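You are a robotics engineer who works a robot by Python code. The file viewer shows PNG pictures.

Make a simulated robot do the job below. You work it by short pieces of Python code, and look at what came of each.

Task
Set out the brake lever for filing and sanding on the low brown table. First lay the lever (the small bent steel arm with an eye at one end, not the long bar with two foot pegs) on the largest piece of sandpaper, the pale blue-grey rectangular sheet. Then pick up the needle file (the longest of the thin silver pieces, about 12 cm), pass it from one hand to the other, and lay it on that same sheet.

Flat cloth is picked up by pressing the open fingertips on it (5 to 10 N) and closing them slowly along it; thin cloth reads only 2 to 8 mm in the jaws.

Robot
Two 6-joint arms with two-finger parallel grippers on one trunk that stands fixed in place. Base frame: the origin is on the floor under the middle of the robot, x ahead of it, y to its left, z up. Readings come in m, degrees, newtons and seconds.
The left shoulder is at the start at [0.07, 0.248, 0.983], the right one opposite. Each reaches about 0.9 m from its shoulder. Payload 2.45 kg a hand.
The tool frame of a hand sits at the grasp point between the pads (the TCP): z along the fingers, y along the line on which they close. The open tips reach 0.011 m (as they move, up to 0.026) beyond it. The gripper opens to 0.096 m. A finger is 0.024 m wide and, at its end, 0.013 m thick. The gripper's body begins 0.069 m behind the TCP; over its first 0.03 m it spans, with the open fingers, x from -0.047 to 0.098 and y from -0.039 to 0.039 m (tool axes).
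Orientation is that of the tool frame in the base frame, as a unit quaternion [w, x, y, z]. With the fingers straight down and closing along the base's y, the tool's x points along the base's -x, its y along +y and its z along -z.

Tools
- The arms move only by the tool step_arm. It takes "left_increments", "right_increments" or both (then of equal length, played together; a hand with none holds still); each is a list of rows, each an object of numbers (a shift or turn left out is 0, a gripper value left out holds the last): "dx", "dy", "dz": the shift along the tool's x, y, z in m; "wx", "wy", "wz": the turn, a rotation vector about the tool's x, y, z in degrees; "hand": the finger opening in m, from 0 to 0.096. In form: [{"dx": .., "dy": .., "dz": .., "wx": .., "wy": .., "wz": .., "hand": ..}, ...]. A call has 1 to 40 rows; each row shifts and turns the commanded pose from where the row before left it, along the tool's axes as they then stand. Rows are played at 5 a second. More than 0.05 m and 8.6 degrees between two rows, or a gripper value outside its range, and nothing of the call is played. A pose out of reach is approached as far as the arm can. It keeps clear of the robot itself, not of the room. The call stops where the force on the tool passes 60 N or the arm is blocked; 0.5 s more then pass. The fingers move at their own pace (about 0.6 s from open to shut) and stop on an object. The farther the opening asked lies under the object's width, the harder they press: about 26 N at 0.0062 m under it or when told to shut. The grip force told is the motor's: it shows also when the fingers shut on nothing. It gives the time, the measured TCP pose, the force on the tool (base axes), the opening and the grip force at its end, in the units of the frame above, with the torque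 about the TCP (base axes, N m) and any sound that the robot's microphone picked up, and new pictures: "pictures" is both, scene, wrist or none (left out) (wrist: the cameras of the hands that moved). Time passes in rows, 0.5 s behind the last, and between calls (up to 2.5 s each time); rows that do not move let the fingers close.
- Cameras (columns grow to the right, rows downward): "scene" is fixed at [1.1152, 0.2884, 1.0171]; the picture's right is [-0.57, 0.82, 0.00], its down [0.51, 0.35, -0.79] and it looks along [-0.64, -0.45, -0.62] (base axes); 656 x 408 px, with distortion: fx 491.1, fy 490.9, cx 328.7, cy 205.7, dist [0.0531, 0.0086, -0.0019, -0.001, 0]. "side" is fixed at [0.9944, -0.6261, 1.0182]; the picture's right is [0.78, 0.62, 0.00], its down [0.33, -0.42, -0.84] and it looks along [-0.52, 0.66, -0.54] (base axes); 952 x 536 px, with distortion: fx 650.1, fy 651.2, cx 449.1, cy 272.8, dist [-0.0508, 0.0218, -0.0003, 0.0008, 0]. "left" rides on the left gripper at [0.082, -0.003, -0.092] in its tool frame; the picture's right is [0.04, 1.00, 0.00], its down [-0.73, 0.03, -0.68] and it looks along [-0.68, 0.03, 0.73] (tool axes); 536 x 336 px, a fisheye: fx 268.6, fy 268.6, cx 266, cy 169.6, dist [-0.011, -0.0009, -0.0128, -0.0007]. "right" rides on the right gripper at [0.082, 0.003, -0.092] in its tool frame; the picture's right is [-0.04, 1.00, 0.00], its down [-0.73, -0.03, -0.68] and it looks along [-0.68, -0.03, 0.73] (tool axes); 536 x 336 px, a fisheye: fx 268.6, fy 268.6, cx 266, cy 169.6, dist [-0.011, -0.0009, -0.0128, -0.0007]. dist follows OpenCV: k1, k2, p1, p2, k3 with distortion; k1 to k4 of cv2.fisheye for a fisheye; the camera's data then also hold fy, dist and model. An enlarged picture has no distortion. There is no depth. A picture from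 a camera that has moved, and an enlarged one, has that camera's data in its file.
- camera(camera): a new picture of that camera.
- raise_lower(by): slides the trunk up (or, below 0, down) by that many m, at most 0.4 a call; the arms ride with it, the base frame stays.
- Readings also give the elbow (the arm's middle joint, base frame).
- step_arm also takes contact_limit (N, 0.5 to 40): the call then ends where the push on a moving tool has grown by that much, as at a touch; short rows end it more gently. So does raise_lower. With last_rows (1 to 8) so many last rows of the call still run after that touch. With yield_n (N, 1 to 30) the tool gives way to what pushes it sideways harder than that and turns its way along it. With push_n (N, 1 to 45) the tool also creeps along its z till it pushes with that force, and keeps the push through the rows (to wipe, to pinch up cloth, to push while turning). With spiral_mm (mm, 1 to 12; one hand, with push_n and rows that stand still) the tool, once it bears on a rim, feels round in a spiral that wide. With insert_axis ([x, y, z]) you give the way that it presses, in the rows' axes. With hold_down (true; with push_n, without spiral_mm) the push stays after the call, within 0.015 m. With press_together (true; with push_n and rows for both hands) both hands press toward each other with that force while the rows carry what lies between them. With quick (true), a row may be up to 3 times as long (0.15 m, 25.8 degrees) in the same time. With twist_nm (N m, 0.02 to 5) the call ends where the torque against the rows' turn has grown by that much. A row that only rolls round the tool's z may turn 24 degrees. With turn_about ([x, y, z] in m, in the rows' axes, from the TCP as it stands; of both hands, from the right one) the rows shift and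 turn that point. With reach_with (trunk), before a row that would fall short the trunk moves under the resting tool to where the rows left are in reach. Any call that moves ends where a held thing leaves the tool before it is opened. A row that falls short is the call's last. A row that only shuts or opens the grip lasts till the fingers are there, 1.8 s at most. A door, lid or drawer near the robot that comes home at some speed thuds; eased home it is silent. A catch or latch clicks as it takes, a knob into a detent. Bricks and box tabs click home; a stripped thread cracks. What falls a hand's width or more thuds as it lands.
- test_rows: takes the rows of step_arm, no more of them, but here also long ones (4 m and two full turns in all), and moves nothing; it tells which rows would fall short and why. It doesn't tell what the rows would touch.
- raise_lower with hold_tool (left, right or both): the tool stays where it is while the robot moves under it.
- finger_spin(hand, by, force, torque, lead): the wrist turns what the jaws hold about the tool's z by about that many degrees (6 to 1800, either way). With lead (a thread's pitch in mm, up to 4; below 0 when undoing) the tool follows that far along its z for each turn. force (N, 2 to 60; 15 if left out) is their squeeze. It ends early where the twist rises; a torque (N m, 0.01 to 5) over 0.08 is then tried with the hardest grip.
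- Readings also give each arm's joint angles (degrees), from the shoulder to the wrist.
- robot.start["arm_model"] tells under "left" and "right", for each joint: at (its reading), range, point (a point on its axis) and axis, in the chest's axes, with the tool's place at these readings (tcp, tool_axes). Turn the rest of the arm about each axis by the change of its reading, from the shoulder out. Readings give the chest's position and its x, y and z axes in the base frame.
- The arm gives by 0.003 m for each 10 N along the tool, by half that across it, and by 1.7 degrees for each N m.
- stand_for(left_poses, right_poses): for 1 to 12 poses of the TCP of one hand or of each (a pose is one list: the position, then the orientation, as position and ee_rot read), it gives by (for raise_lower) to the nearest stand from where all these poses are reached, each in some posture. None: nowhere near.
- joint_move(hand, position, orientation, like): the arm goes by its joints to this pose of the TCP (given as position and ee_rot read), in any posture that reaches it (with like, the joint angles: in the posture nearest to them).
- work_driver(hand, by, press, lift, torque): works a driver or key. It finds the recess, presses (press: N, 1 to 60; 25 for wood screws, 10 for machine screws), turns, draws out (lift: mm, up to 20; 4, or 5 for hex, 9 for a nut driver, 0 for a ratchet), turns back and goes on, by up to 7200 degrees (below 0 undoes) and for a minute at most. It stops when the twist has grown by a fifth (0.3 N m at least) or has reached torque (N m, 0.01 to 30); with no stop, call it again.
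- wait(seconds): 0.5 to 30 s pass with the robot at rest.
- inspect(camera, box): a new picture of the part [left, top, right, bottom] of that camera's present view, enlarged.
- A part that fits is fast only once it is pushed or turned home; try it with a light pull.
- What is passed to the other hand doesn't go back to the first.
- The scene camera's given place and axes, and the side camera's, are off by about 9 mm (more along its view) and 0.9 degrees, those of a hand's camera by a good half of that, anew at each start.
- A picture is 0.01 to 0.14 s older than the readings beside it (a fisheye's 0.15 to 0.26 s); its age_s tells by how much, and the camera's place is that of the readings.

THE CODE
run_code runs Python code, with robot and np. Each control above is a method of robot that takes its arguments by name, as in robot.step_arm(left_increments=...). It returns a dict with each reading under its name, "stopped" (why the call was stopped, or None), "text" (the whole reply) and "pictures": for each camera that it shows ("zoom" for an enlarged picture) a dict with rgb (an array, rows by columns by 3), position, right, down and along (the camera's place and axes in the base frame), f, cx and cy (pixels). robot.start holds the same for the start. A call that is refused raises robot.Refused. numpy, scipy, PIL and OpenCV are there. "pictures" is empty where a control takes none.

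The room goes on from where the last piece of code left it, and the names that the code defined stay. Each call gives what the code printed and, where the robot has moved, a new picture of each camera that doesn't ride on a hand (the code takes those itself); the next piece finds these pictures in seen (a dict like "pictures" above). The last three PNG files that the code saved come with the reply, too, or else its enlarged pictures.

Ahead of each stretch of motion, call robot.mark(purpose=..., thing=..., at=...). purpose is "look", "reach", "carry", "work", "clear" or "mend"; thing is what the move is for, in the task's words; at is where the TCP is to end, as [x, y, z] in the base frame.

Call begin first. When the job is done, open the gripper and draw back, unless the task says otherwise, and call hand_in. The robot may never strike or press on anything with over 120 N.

Request:
begin()

```text
The code runs in /workdir/runs/start0.
time_s: 0.0
left_position: [0.6166, 0.107, 0.8101]
left_ee_rot: [0.0, 0.0, 1.0, 0.0]
left_force: [0.7, 0.5, -0.3]
left_torque: [-0.03, -0.04, -0.01]
left_opening: 0.0959
left_finger_force: 0.1
left_joint angles: [131.8, -18.3, 0.0, 81.8, 15.9, -49.4, 3.4]
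left_elbow: [0.3574, 0.1292, 1.197]
right_position: [0.3837, -0.2653, 0.629]
right_ee_rot: [0.0, 0.0, 1.0, 0.0]
right_force: [0.4, 0.2, 0.3]
right_torque: [0.03, 0.0, 0.0]
right_opening: 0.0962
right_finger_force: 0.0
right_joint angles: [120.9, 5.2, 0.0, 131.7, 13.5, 11.4, -17.6]
right_elbow: [0.4044, -0.2824, 1.1482]
trunk travel left (down, up): [-0.467, 0.373]
chest position: [0.0031, -0.0006, 0.9819]
chest axes: [[1.0, 0.0, -0.0041], [0.0, 1.0, 0.0008], [0.0041, -0.0008, 1.0]]
at 0 s; pictures: scene, side
```

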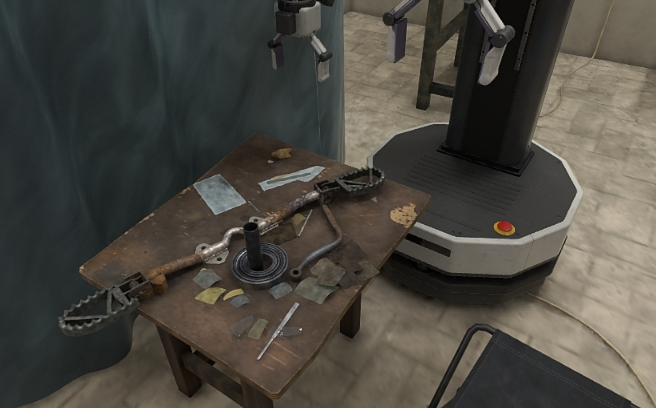

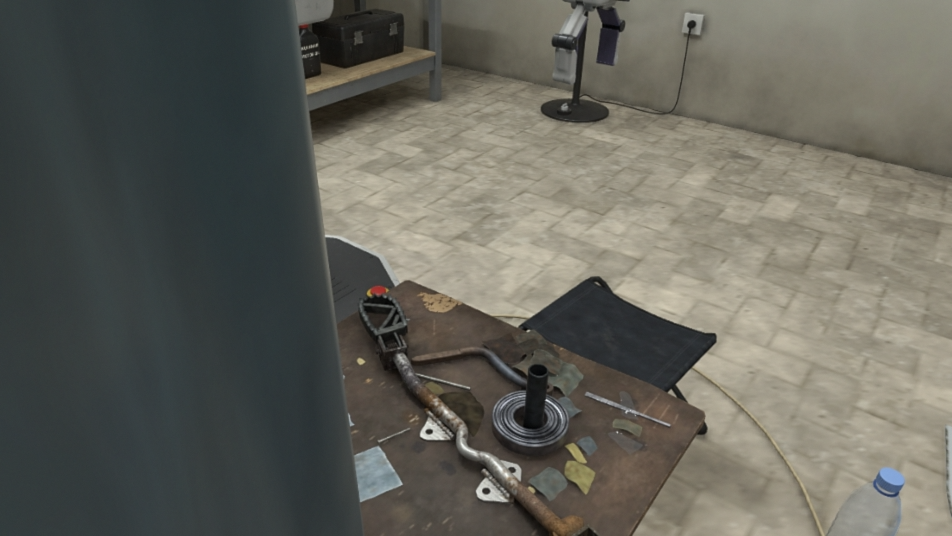

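```python
from PIL import Image
import cv2
print(robot.start.keys())
print(robot.start["arm_model"])
def save(p,name,s=1):
    im=Image.fromarray(np.asarray(p['rgb']).astype(np.uint8))
    if s!=1: im=im.resize((int(im.width*s),int(im.height*s)),Image.LANCZOS)
    im.save(name)
z1=robot.inspect(camera="scene",box=[170,130,440,380])
print(z1['text'])
z1=z1['pictures']['zoom']; print({k:v for k,v in z1.items() if k!='rgb'}, z1['rgb'].shape)
z2=robot.inspect(camera="side",box=[330,270,720,536])['pictures']['zoom']
print({k:v for k,v in z2.items() if k!='rgb'}, z2['rgb'].shape)
save(z1,'a.png');save(z2,'b.png')
```

```text
dict_keys(['stopped', 'text', 'time_s', 'left_position', 'left_ee_rot', 'left_force', 'left_torque', 'left_opening', 'left_finger_force', 'left_joint angles', 'left_elbow', 'right_position', 'right_ee_rot', 'right_force', 'right_torque', 'right_opening', 'right_finger_force', 'right_joint angles', 'right_elbow', 'trunk travel left (down, up)', 'chest position', 'chest axes', 'pictures', 'arm_model'])
{'left': {'at': [131.81, -18.29, 0.0, 81.82, 15.93, -49.44, 3.37], 'range': [[-66.0, 170.0], [-23.0, 147.0], [0.0, 0.0], [2.0, 144.0], [-164.0, 164.0], [-115.0, 115.0], [-172.0, 172.0]], 'point': [[0.066, 0.1767, 0.0004], [0.066, 0.249, 0.0003], [0.1454, 0.2137, 0.072], [0.3517, 0.1312, 0.2164], [0.4464, 0.1171, 0.175], [0.6079, 0.1075, 0.0386], [0.6083, 0.1075, -0.0164]], 'axis': [[0.0, -1.0, 0.0008], [-0.6697, 0.0006, 0.7426], [0.0, 0.0, 0.0], [0.2331, 0.9496, 0.2095], [-0.7633, 0.0452, 0.6445], [-0.0588, -0.9983, 0.0004], [-0.0075, 0.0008, 1.0]], 'slides': [False, False, False, False, False, False, False], 'tcp': [0.6094, 0.1074, -0.168], 'tool_axes': [[-1.0, 0.0, -0.0075], [0.0, 1.0, -0.0008], [0.0075, -0.0008, -1.0]]}, 'right': {'at': [120.88, 5.16, 0.0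, 131.67, 13.46, 11.38, -17.64], 'range': [[-66.0, 170.0], [-23.0, 147.0], [0.0, 0.0], [2.0, 144.0], [-164.0, 164.0], [-115.0, 115.0], [-172.0, 172.0]], 'point': [[0.066, -0.1752, 0.0007], [0.066, -0.2475, 0.0007], [0.1621, -0.2576, 0.0587], [0.4024, -0.2811, 0.1676], [0.4148, -0.2773, 0.0641], [0.3765, -0.2649, -0.1436], [0.3769, -0.2649, -0.1986]], 'axis': [[0.0, -1.0, 0.0008], [0.5167, -0.0007, -0.8562], [0.0, 0.0, 0.0], [0.077, 0.996, 0.0457], [-0.1809, 0.059, -0.9817], [-0.3031, -0.953, -0.0015], [0.0072, -0.0008, -1.0]], 'slides': [False, False, False, False, False, False, False], 'tcp': [0.378, -0.265, -0.3502], 'tool_axes': [[-1.0, 0.0001, -0.0072], [0.0001, 1.0, -0.0008], [0.0072, -0.0008, -1.0]]}}
1.65 times; it has an f, cx and cy of its own
{'position': array([1.1152, 0.2884, 1.0171]), 'right': array([-0.5735,  0.8192,  0.    ]), 'down': array([ 0.5066,  0.3547, -0.7859]), 'along': array([-0.6438, -0.4507, -0.6184]), 'f': 811.5, 'cx': 366.4, 'cy': 124.8, 'age_s': 0.05} (412, 656, 3)
{'position': array([ 0.9944, -0.6261,  1.0182]), 'right': array([0.7845, 0.6202, 0.    ]), 'down': array([ 0.3329, -0.4211, -0.8437]), 'along': array([-0.5232,  0.6618, -0.5368]), 'f': 1294.9, 'cx': 322.2, 'cy': 5.4, 'age_s': 0.047} (537, 952, 3)
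at 0 s; pictures: a.png, b.png
```

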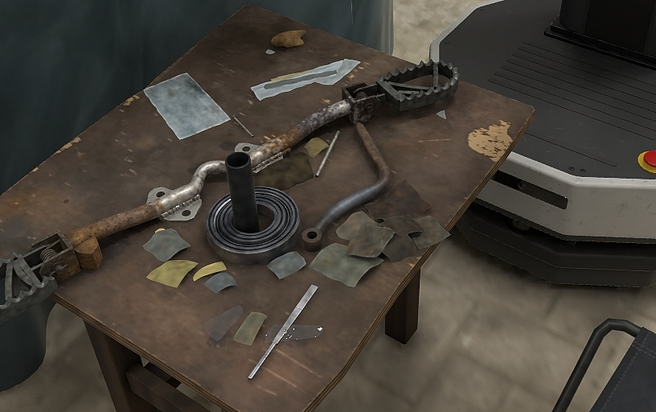

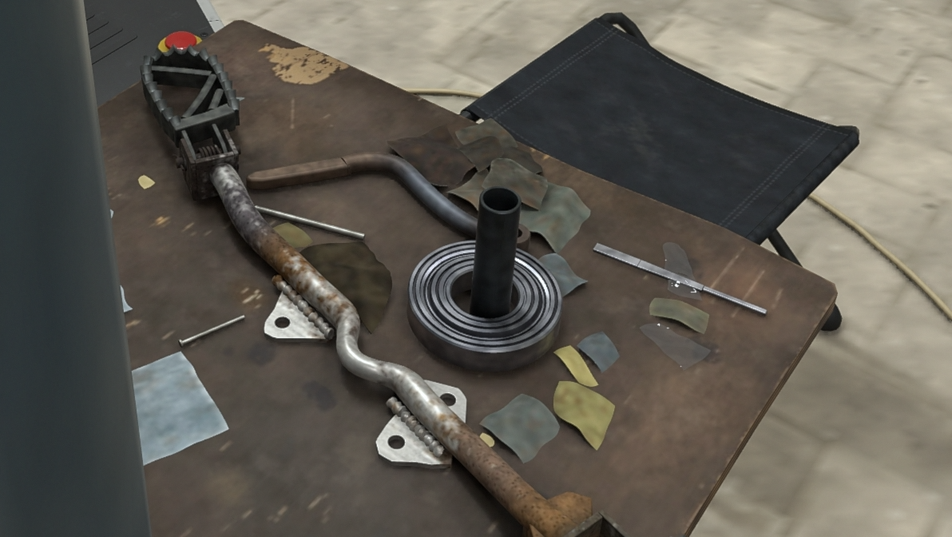

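```python
L0=robot.camera(camera="left")['pictures']['left']
R0=robot.camera(camera="right")['pictures']['right']
for p in (L0,R0): print({k:v for k,v in p.items() if k!='rgb'})
save(L0,'a.png',2);save(R0,'b.png',2)
S0=robot.start['pictures']['scene'];D0=robot.start['pictures']['side']
for p in (S0,D0): print({k:v for k,v in p.items() if k!='rgb'})
```

```text
{'position': array([0.5356, 0.1037, 0.9026]), 'right': array([-4.060e-02,  9.992e-01,  4.000e-04]), 'down': array([0.7335, 0.0296, 0.6791]), 'along': array([ 0.6785,  0.0278, -0.734 ]), 'f': 268.6, 'cx': 266.0, 'cy': 169.6, 'fy': 268.6, 'dist': array([-0.011 , -0.0009, -0.0128, -0.0007]), 'model': 'fisheye', 'age_s': 0.205}
{'position': array([ 0.3027, -0.2618,  0.7213]), 'right': array([0.0389, 0.9992, 0.0014]), 'down': array([ 0.7339, -0.0295,  0.6787]), 'along': array([ 0.6782, -0.0254, -0.7345]), 'f': 268.6, 'cx': 266.0, 'cy': 169.6, 'fy': 268.6, 'dist': array([-0.011 , -0.0009, -0.0128, -0.0007]), 'model': 'fisheye', 'age_s': 0.24}
{'position': array([1.1152, 0.2884, 1.0171]), 'right': array([-0.5735,  0.8192,  0.    ]), 'down': array([ 0.5066,  0.3547, -0.7859]), 'along': array([-0.6438, -0.4507, -0.6184]), 'f': 491.1, 'cx': 328.7, 'cy': 205.7, 'fy': 490.9, 'dist': array([ 0.0531,  0.0086, -0.0019, -0.001 ,  0.    ]), 'model': 'radial', 'age_s': 0.05}
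{'position': array([ 0.9944, -0.6261,  1.0182]), 'right': array([0.7845, 0.6202, 0.    ]), 'down': array([ 0.3329, -0.4211, -0.8437]), 'along': array([-0.5232,  0.6618, -0.5368]), 'f': 650.1, 'cx': 449.1, 'cy': 272.8, 'fy': 651.2, 'dist': array([-0.0508,  0.0218, -0.0003,  0.0008,  0.    ]), 'model': 'radial', 'age_s': 0.047}
at 0 s; pictures: a.png, b.png
```

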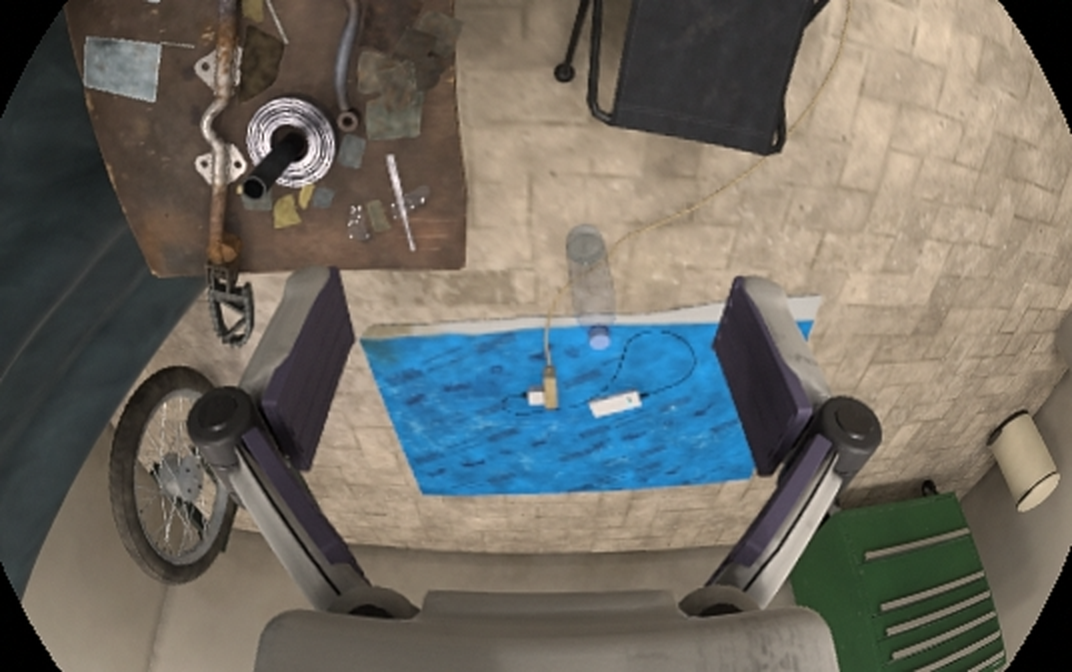

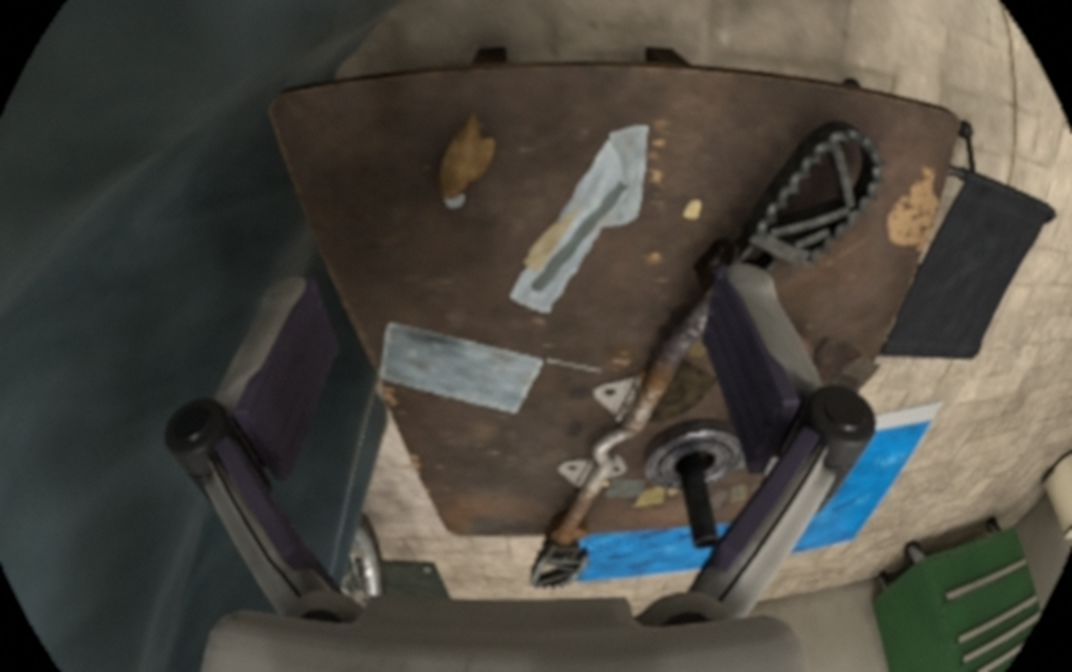

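```python
def zoom(c,box):
    return robot.inspect(camera=c,box=box)['pictures']['zoom']
zs_lever=zoom('scene',[250,190,390,295])
zd_lever=zoom('side',[395,320,595,430])
save(zs_lever,'a.png',1.5);save(zd_lever,'b.png')
for p in (zs_lever,zd_lever): print({k:v for k,v in p.items() if k in('f','cx','cy')},p['rgb'].shape)
```

```text
{'f': 1925.5, 'cx': 361.7, 'cy': 61.5} (412, 656, 3)
{'f': 3080.2, 'cx': 257.1, 'cy': -217.0} (537, 952, 3)
at 0 s; pictures: a.png, b.png
```

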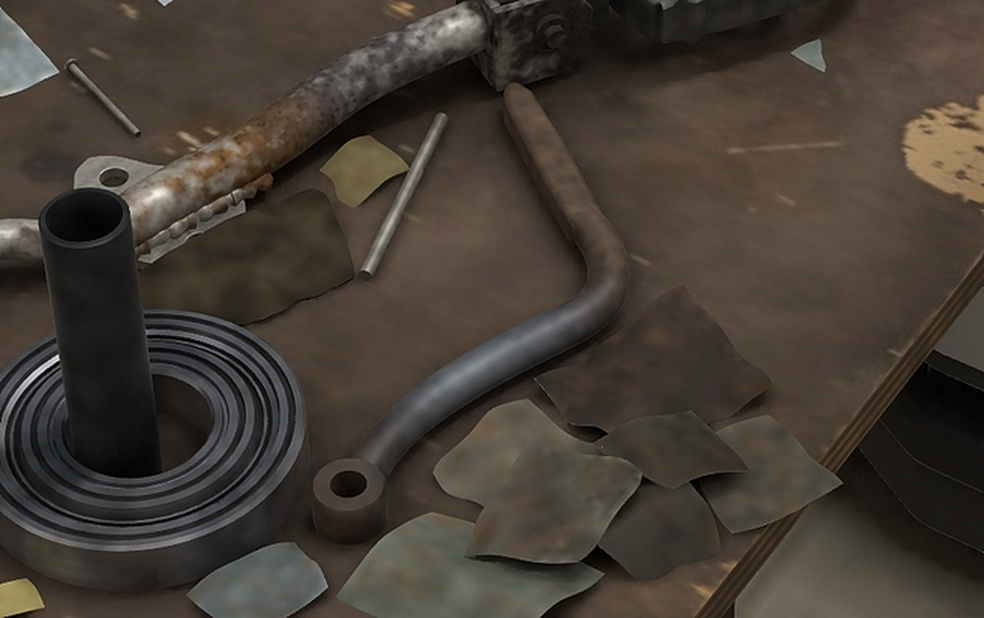

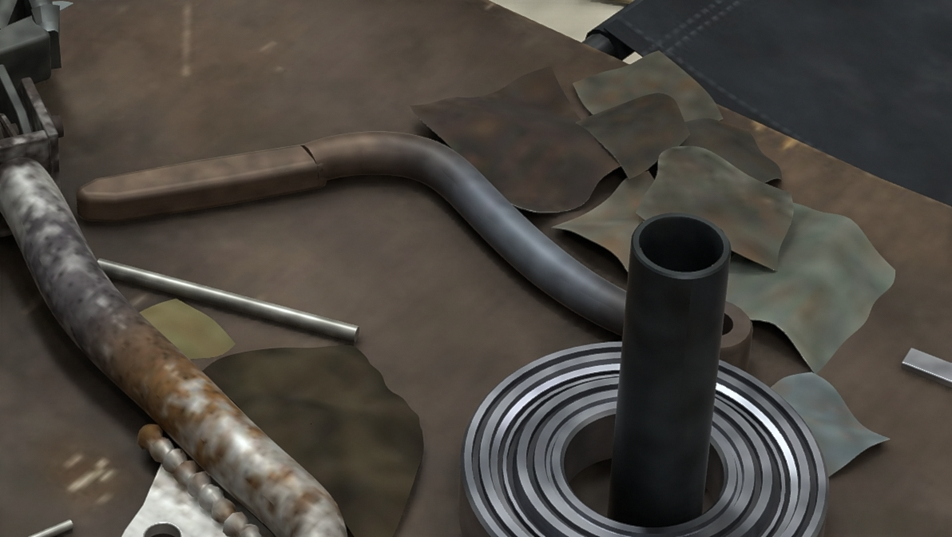

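```python
zs_file=zoom('scene',[215,280,345,375])
zd_file=zoom('side',[545,370,715,470])
zs_sheet=zoom('scene',[170,150,310,250])
save(zs_file,'a.png',1.5);save(zd_file,'b.png');save(zs_sheet,'c.png',1.5)
```

```text
at 0 s; pictures: a.png, b.png, c.png
```

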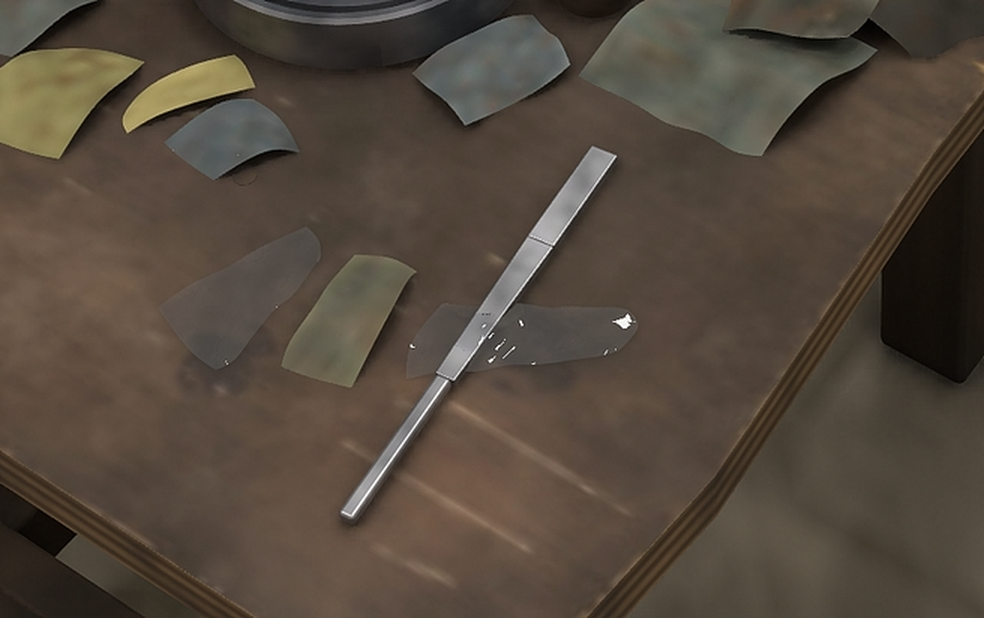

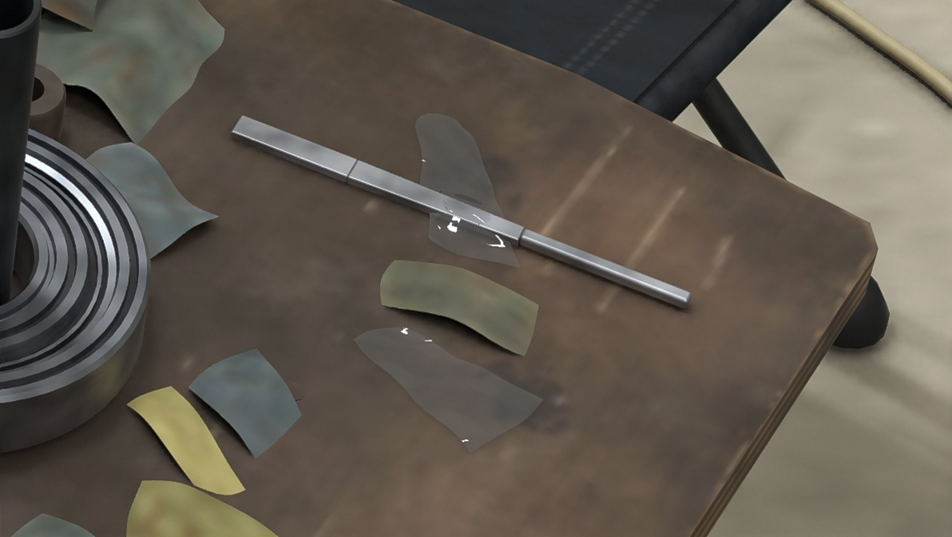

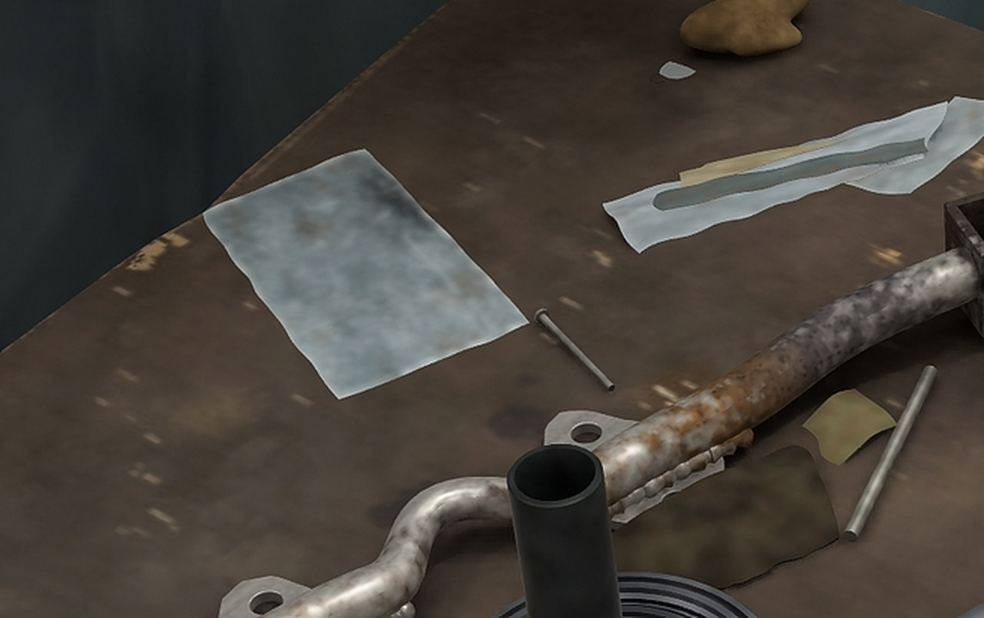

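```python
zl=zoom('left',[30,0,250,145])
zr=zoom('right',[180,130,380,280])
zd_sheet=zoom('side',[340,400,540,520])
for p in (zl,zr): print({k:v for k,v in p.items() if k!='rgb'},p['rgb'].shape)
save(zl,'a.png',2);save(zr,'b.png',2);save(zd_sheet,'c.png')
```

```text
{'position': array([0.5356, 0.1037, 0.9026]), 'right': array([-4.060e-02,  9.992e-01,  4.000e-04]), 'down': array([0.7335, 0.0296, 0.6791]), 'along': array([ 0.6785,  0.0278, -0.734 ]), 'f': 257.1, 'cx': 551.1, 'cy': 551.1, 'age_s': 0.205} (536, 536, 3)
{'position': array([ 0.3027, -0.2618,  0.7213]), 'right': array([0.0389, 0.9992, 0.0014]), 'down': array([ 0.7339, -0.0295,  0.6787]), 'along': array([ 0.6782, -0.0254, -0.7345]), 'f': 639.3, 'cx': 226.1, 'cy': 168.6, 'age_s': 0.24} (536, 536, 3)
at 0 s; pictures: a.png, b.png, c.png
```

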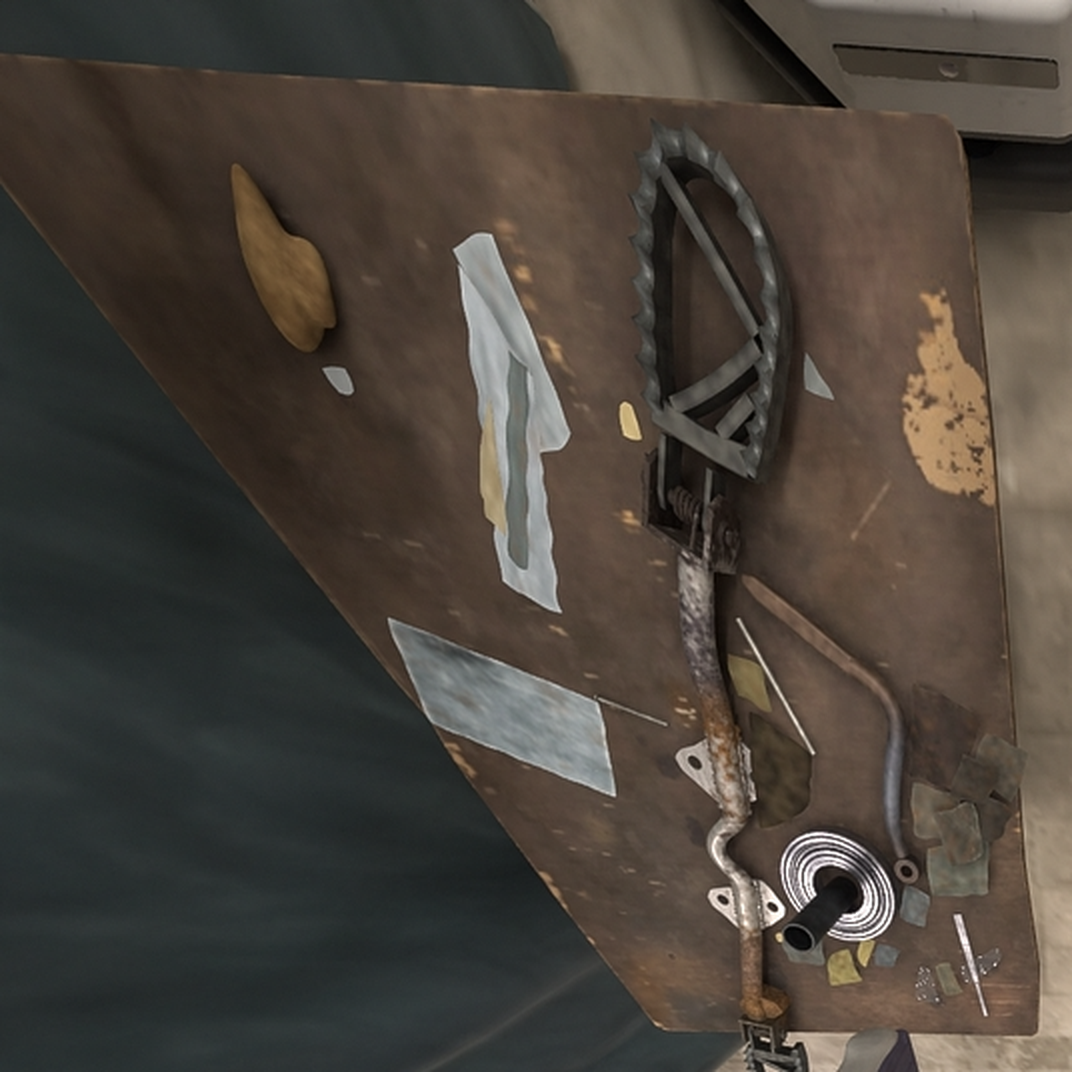

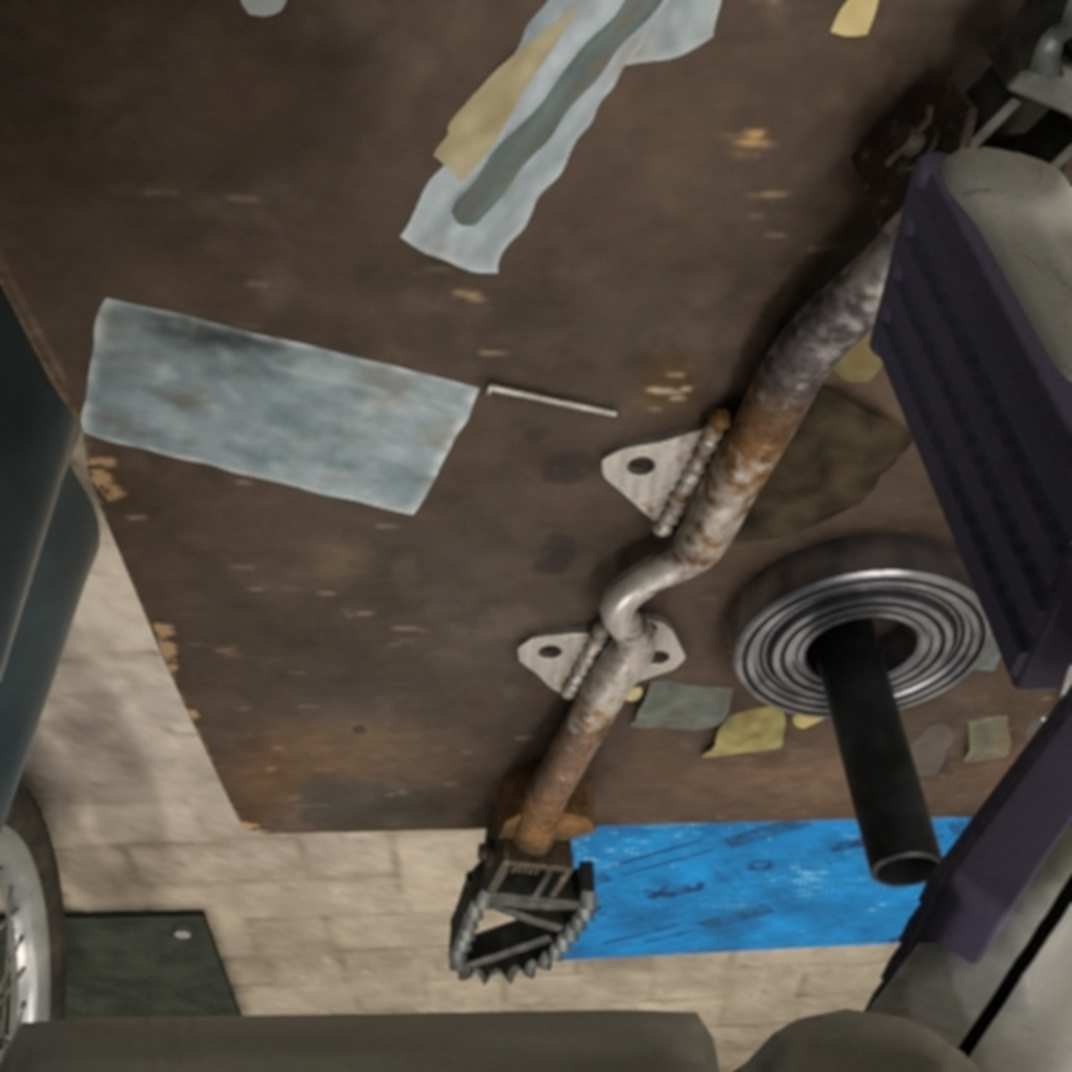

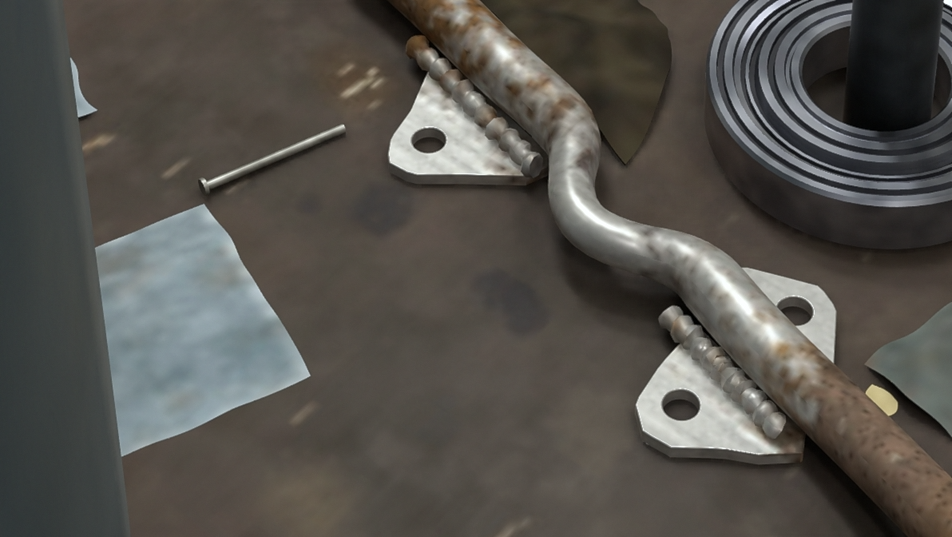

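```python
from scipy.spatial.transform import Rotation as Rot
from scipy.optimize import least_squares
np.set_printoptions(precision=4,suppress=True)
def camR(p): 
    M=np.array([p['right'],p['down'],p['along']],float).T
    u,s,vt=np.linalg.svd(M); return u@vt
def dirc(p,u,v,s=1):
    u=(u+.5)/s-.5; v=(v+.5)/s-.5
    if p.get('model')=='fisheye':
        K=np.array([[p['f'],0,p['cx']],[0,p['fy'],p['cy']],[0,0,1.]])
        x,y=cv2.fisheye.undistortPoints(np.array([[[u,v]]],float),K,np.array(p['dist'],float))[0,0]
    elif p.get('model')=='radial':
        K=np.array([[p['f'],0,p['cx']],[0,p['fy'],p['cy']],[0,0,1.]])
        x,y=cv2.undistortPoints(np.array([[[u,v]]],float),K,np.array(p['dist'],float))[0,0]
    else: x,y=(u-p['cx'])/p['f'],(v-p['cy'])/p['f']
    d=np.array([x,y,1.]); return d/np.linalg.norm(d)
for p,n in ((zs_lever,'scene'),(zs_file,'scene'),(zs_sheet,'scene'),(z1,'scene'),(S0,'scene'),(zd_lever,'side'),(zd_file,'side'),(zd_sheet,'side'),(z2,'side'),(D0,'side'),(zl,'left'),(L0,'left'),(zr,'right'),(R0,'right')): p['cam']=n
OBS={
'shA':[(zs_sheet,528,322,1.5),(zd_sheet,205,205,1),(zl,599,702,2),(zr,479,389,2)],
'shB':[(zs_sheet,339,399,1.5),(zd_sheet,310,376,1),(zl,615,796,2),(zr,414,514,2)],
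'shC':[(zs_sheet,203,214,1.5),(zl,431,722,2),(zr,82,430,2)],
'shD':[(zs_sheet,365,149,1.5),(zl,388,618,2),(zr,105,298,2)],
'nail':[(zs_sheet,612,387,1.5),(zd_sheet,345,128,1),(zl,666,724,2),(zr,616,413,2)],
'h1':[(zs_sheet,586,432,1.5),(zd_sheet,428,139,1),(zl,694,762,2),(zr,641,465,2)],
'h2':[(zs_sheet,266,602,1.5),(zd_sheet,681,404,1),(zl,724,900,2),(zr,550,652,2)],
'tube':[(zs_sheet,556,474,1.5),(zd_lever,681,244,1),(zl,798,936,2),(zr,905,867,2)],
'rod':[(zs_lever,365,275,1.5),(zd_lever,357,333,1),(zl,813,753,2)],
'fblade':[(zs_file,604,151,1.5),(zd_file,238,124,1),(zl,958,914,2)],
'fhandle':[(zs_file,348,516,1.5),(zd_file,688,298,1),(zl,985,1015,2)],
'fmid':[(zs_file,541,241,1.5),(zd_file,352,169,1)],
'fneck':[(zs_file,446,376,1.5),(zd_file,521,234,1)],
'eye':[(zs_lever,348,483,1.5),(zl,906,871,2)],
'ltip':[(zs_lever,513,90,1.5),(zd_lever,80,196,1),(zl,744,579,2)],
'strip':[(zs_sheet,640,253,1.5),(zd_sheet,97,111,1),(zl,561,612,2),(zr,498,272,2)],
'greenC':[(zs_file,351,387,1.5),(zd_file,538,306,1),(zr,1008,756,2)],
'greenD':[(zs_file,282,367,1.5),(zd_file,525,355,1),(zr,964,763,2)],
'ylw':[(zs_file,128,133,1.5),(zd_file,245,490,1)],
'blueq':[(zs_file,467,125,1.5),(zd_file,218,216,1),(zl,923,927,2)],
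}
CAMS=['scene','side','left','right']
CAL={c:np.zeros(6) for c in CAMS}
def pose(p,cal=None):
    c=(cal or CAL)[p['cam']]; R=camR(p)
    return np.array(p['position'])+R@c[:3], R@Rot.from_rotvec(c[3:]).as_matrix()
def ray(p,u,v,s=1):
    o,R=pose(p); return o,R@dirc(p,u,v,s)
def tri(obs):
    A=np.zeros((3,3));b=np.zeros(3)
    for ob in obs:
        o,d=ray(*ob); M=np.eye(3)-np.outer(d,d); A+=M;b+=M@o
    return np.linalg.solve(A,b)
def onz(p,u,v,s,z):
    o,d=ray(p,u,v,s); return o+d*(z-o[2])/d[2]
SIG={'scene':(.006,.009),'side':(.006,.009),'left':(.003,.005),'right':(.003,.005)}
def BA(OBS,extra=None,verbose=True):
    names=list(OBS); D={n:[(ob[0],dirc(*ob)) for ob in OBS[n]] for n in names}
    x0=np.concatenate([CAL[c] for c in CAMS]+[tri(OBS[n]) for n in names])
    def f(x):
        cal={c:x[6*i:6*i+6] for i,c in enumerate(CAMS)}; r=[]
        for c in CAMS: r+=list(cal[c][:3]/SIG[c][0])+list(cal[c][3:]/SIG[c][1])
        P={n:x[24+3*i:27+3*i] for i,n in enumerate(names)}
        cache={}
        for n in names:
            for p,d in D[n]:
                if id(p) not in cache: cache[id(p)]=pose(p,cal)
                o,R=cache[id(p)]; q=R.T@(P[n]-o); r+=list(np.cross(q,d)/0.0006)
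        if extra: r+=extra(P)
        return np.array(r)
    s=least_squares(f,x0,loss='soft_l1',f_scale=2)
    for i,c in enumerate(CAMS): CAL[c]=s.x[6*i:6*i+6]
    P={n:s.x[24+3*i:27+3*i] for i,n in enumerate(names)}
    if verbose:
        for c in CAMS: print(c,CAL[c][:3]*1000,np.degrees(CAL[c][3:]))
        for n in names:
            e=[]
            for ob in OBS[n]:
                o,d=ray(*ob); e.append(np.linalg.norm(np.cross(P[n]-o,d))*1000)
            print(n,P[n],np.round(e,1))
    return P
P=BA(OBS)
```

```text
scene [ 2.8591  0.0217 -8.1055] [-0.3622  0.5759  1.1478]
side [-3.103  -1.1543  1.8004] [ 0.0128 -0.5163 -0.2453]
left [-2.9721 -0.8521 -0.5676] [-0.0404 -0.2139  0.3529]
right [1.5109 0.1888 1.4107] [ 0.3898  0.2153 -0.6874]
shA [ 0.5873 -0.2609  0.4333] [0.5 0.2 0.7 0.2]
shB [ 0.6475 -0.2847  0.4334] [0.1 0.3 0.3 0.4]
shC [ 0.6026 -0.3901  0.4339] [0.4 0.3 0.1]
shD [ 0.5463 -0.3706  0.4344] [0.2 0.3 0.1]
nail [ 0.5984 -0.2175  0.4345] [0.  0.5 0.6 0.3]
h1 [ 0.621  -0.208   0.4368] [0.2 0.2 0.2 0.3]
h2 [ 0.7271 -0.2353  0.4367] [0.2 0.6 0.9 0.4]
tube [ 0.7155 -0.1249  0.5286] [0.3 0.5 0.2 0.4]
rod [ 0.6129 -0.1159  0.435 ] [0.2 0.3 0.3]
fblade [ 0.7348 -0.0269  0.4336] [0.8 0.1 0.9]
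fhandle [ 0.8445 -0.0139  0.4338] [0.3 0.2 0.4]
fmid [ 0.7641 -0.0239  0.4337] [0. 0.]
fneck [ 0.8054 -0.0186  0.4338] [0.1 0.1]
eye [ 0.6934 -0.0612  0.4461] [0.2 0.2]
ltip [ 0.5201 -0.125   0.4408] [0.2 0.5 0.3]
strip [ 0.5399 -0.2551  0.4335] [0.1 0.3 0.3 0.3]
greenC [ 0.8179 -0.0352  0.4317] [0.2 0.3 0.5]
greenD [ 0.8225 -0.0521  0.432 ] [0.6 0.2 0.6]
ylw [ 0.7916 -0.1269  0.4318] [0. 0.]
blueq [ 0.7473 -0.0597  0.4352] [0.8 0.1 0.7]
at 0 s; pictures: none, as the robot has not moved
```

```python
def proj(p,X):
    o,R=pose(p); q=(np.asarray(X,float).reshape(-1,3)-o)@R
    if p.get('model')=='fisheye':
        r=np.hypot(q[:,0],q[:,1]); th=np.arctan2(r,q[:,2]); k=p['dist']
        td=th*(1+k[0]*th**2+k[1]*th**4+k[2]*th**6+k[3]*th**8)
        return np.c_[p['cx']+p['f']*td*q[:,0]/r,p['cy']+p['fy']*td*q[:,1]/r]
    if p.get('model')=='radial':
        K=np.array([[p['f'],0,p['cx']],[0,p['fy'],p['cy']],[0,0,1.]])
        return cv2.projectPoints(q,np.zeros(3),np.zeros(3),K,np.array(p['dist'],float))[0][:,0]
    return np.c_[p['cx']+p['f']*q[:,0]/q[:,2],p['cy']+p['f']*q[:,1]/q[:,2]]
def ortho(p,x0,x1,y0,y1,z,res=0.0005,grid=0.05):
    # picture: right = +y, down = +x  (true view from above)
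    xs=np.arange(x0,x1,res);ys=np.arange(y0,y1,res)
    X,Y=np.meshgrid(xs,ys,indexing='ij')
    uv=proj(p,np.c_[X.ravel(),Y.ravel(),np.full(X.size,z)]).reshape(*X.shape,2).astype(np.float32)
    im=cv2.remap(np.ascontiguousarray(p['rgb']).astype(np.uint8),uv[...,0],uv[...,1],cv2.INTER_CUBIC)
    im=(255*(im/255.)**0.8).astype(np.uint8)
    if grid:
        ov=im.copy()
        for gx in np.arange(np.ceil(x0/grid)*grid,x1,grid):
            r=int(round((gx-x0)/res)); cv2.line(ov,(0,r),(im.shape[1],r),(0,255,255),1); cv2.putText(im,'%.2f'%gx,(2,r-2),0,.45,(255,255,0),1)
        for gy in np.arange(np.ceil(y0/grid)*grid,y1,grid):
            c=int(round((gy-y0)/res)); cv2.line(ov,(c,0),(c,im.shape[0]),(0,255,255),1); cv2.putText(im,'%.2f'%gy,(c+2,12),0,.45,(255,255,0),1)
        im=cv2.addWeighted(im,.75,ov,.25,0)
    return im
Image.fromarray(ortho(zl,.33,.92,-.48,.1,.433,.0006)).save('a.png')
Image.fromarray(ortho(z1,.33,.92,-.48,.1,.433,.0006)).save('b.png')
zl2=zoom('left',[110,0,230,90]);zl2['cam']='left'
Image.fromarray(ortho(zl2,.49,.73,-.17,.02,.439,.00025,.02)).save('c.png')
```

```text
at 0 s; pictures: a.png, b.png, c.png
```

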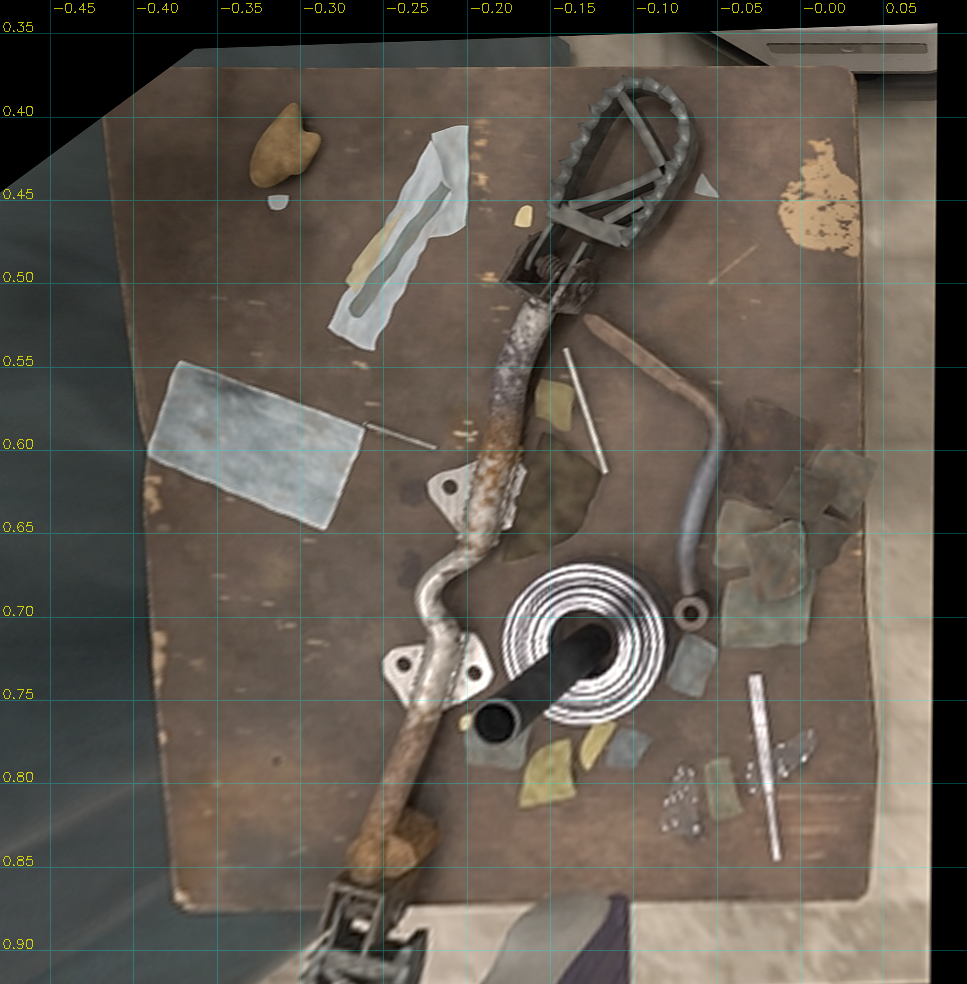

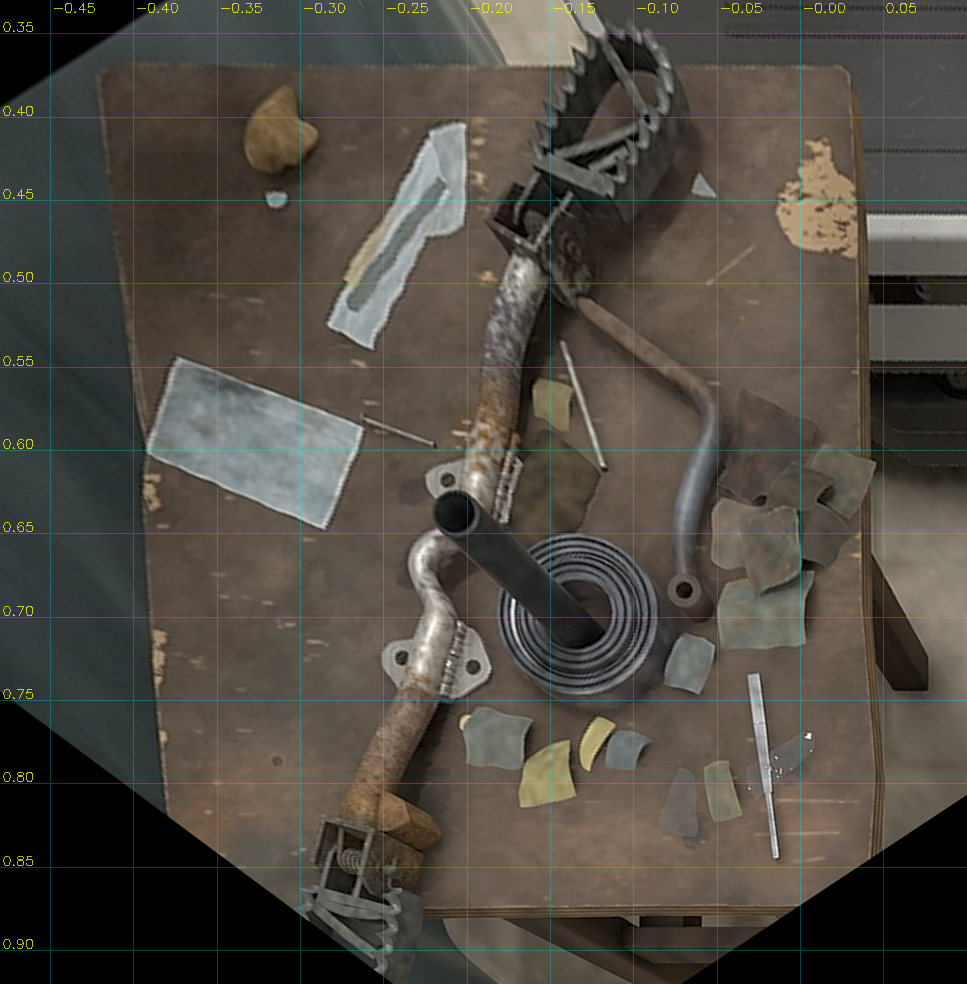

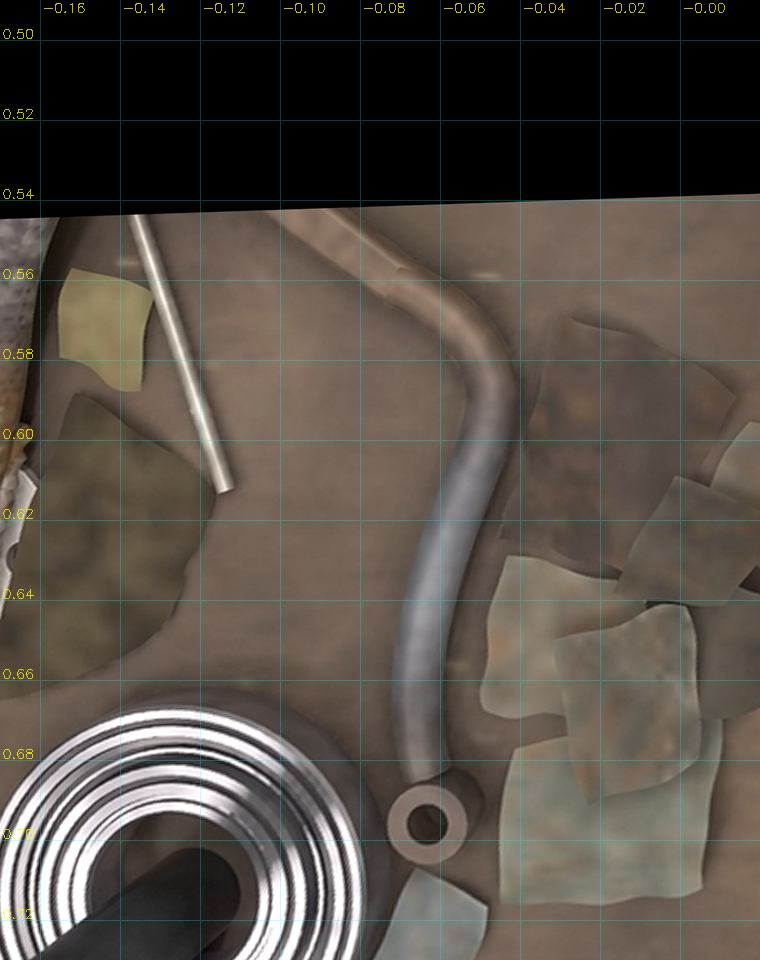

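```python
for uv in [(20,405),(60,390),(100,372),(128,355),(133,335)]: print('scene floor',uv,onz(S0,*uv,1,0))
for uv in [(395,0),(365,40),(338,72),(385,430),(365,500),(345,570)]: print('right floor',uv,onz(R0,*uv,2,0), onz(R0,*uv,2,.45))
for uv in [(520,0),(555,45),(572,90),(735,1045),(705,1070)]: print('left floor',uv,onz(zl,*uv,2,0))
for uv in [(200,290),(100,390),(20,470)]: print('left0',uv,ray(L0,*uv,2)[1],onz(L0,*uv,2,0),onz(L0,*uv,2,.5))
for uv in [(296,0),(312,150),(330,280),(362,530)]: print('side edge',uv,ray(D0,*uv,1))
zg=zoom('scene',[370,0,530,100]);zg['cam']='scene'
zg2=zoom('side',[520,0,660,95]);zg2['cam']='side'
zg3=zoom('scene',[240,0,360,90]);zg3['cam']='scene'
save(zg,'a.png',1.5);save(zg2,'b.png');save(zg3,'c.png',1.5)
```

```text
scene floor (20, 405) [ 1.0079 -0.6013  0.    ]
scene floor (60, 390) [ 0.9417 -0.5616  0.    ]
scene floor (100, 372) [ 0.8661 -0.5262  0.    ]
scene floor (128, 355) [ 0.8018 -0.5099  0.    ]
scene floor (133, 335) [ 0.7575 -0.5474  0.    ]
right floor (395, 0) [ 0.3633 -0.4422  0.    ] [ 0.3262 -0.3286  0.45  ]
right floor (365, 40) [ 0.4141 -0.4897  0.    ] [ 0.3452 -0.3464  0.45  ]
right floor (338, 72) [ 0.4548 -0.5355  0.    ] [ 0.3605 -0.3636  0.45  ]
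right floor (385, 430) [ 1.2261 -0.6194  0.    ] [ 0.65   -0.3951  0.45  ]
right floor (365, 500) [ 1.5442 -0.7572  0.    ] [ 0.7694 -0.4468  0.45  ]
right floor (345, 570) [ 2.0763 -0.9939  0.    ] [ 0.9691 -0.5357  0.45  ]
left floor (520, 0) [ 0.1828 -0.3761 -0.    ]
left floor (555, 45) [ 0.1992 -0.3598  0.    ]
left floor (572, 90) [ 0.217  -0.3577  0.    ]
left floor (735, 1045) [ 1.2255 -0.6705  0.    ]
left floor (705, 1070) [ 1.2983 -0.7695 -0.    ]
left0 (200, 290) [ 0.5049 -0.5642 -0.6533] [ 1.2321 -0.6787  0.    ] [ 0.8457 -0.2469  0.5   ]
left0 (100, 390) [ 0.5495 -0.7076 -0.4442] [ 1.6511 -1.3368  0.    ] [ 1.0326 -0.5403  0.5   ]
left0 (20, 470) [ 0.5411 -0.8033 -0.2489] [ 2.4968 -2.8118  0.    ] [ 1.4097 -1.1981  0.5   ]
side edge (296, 0) (array([ 0.9906, -0.6263,  1.0182]), array([-0.7719,  0.6151, -0.161 ]))
side edge (312, 150) (array([ 0.9906, -0.6263,  1.0182]), array([-0.73  ,  0.5796, -0.3623]))
side edge (330, 280) (array([ 0.9906, -0.6263,  1.0182]), array([-0.6585,  0.5276, -0.5368]))
side edge (362, 530) (array([ 0.9906, -0.6263,  1.0182]), array([-0.4624,  0.373 , -0.8044]))
at 0 s; pictures: a.png, b.png, c.png
```

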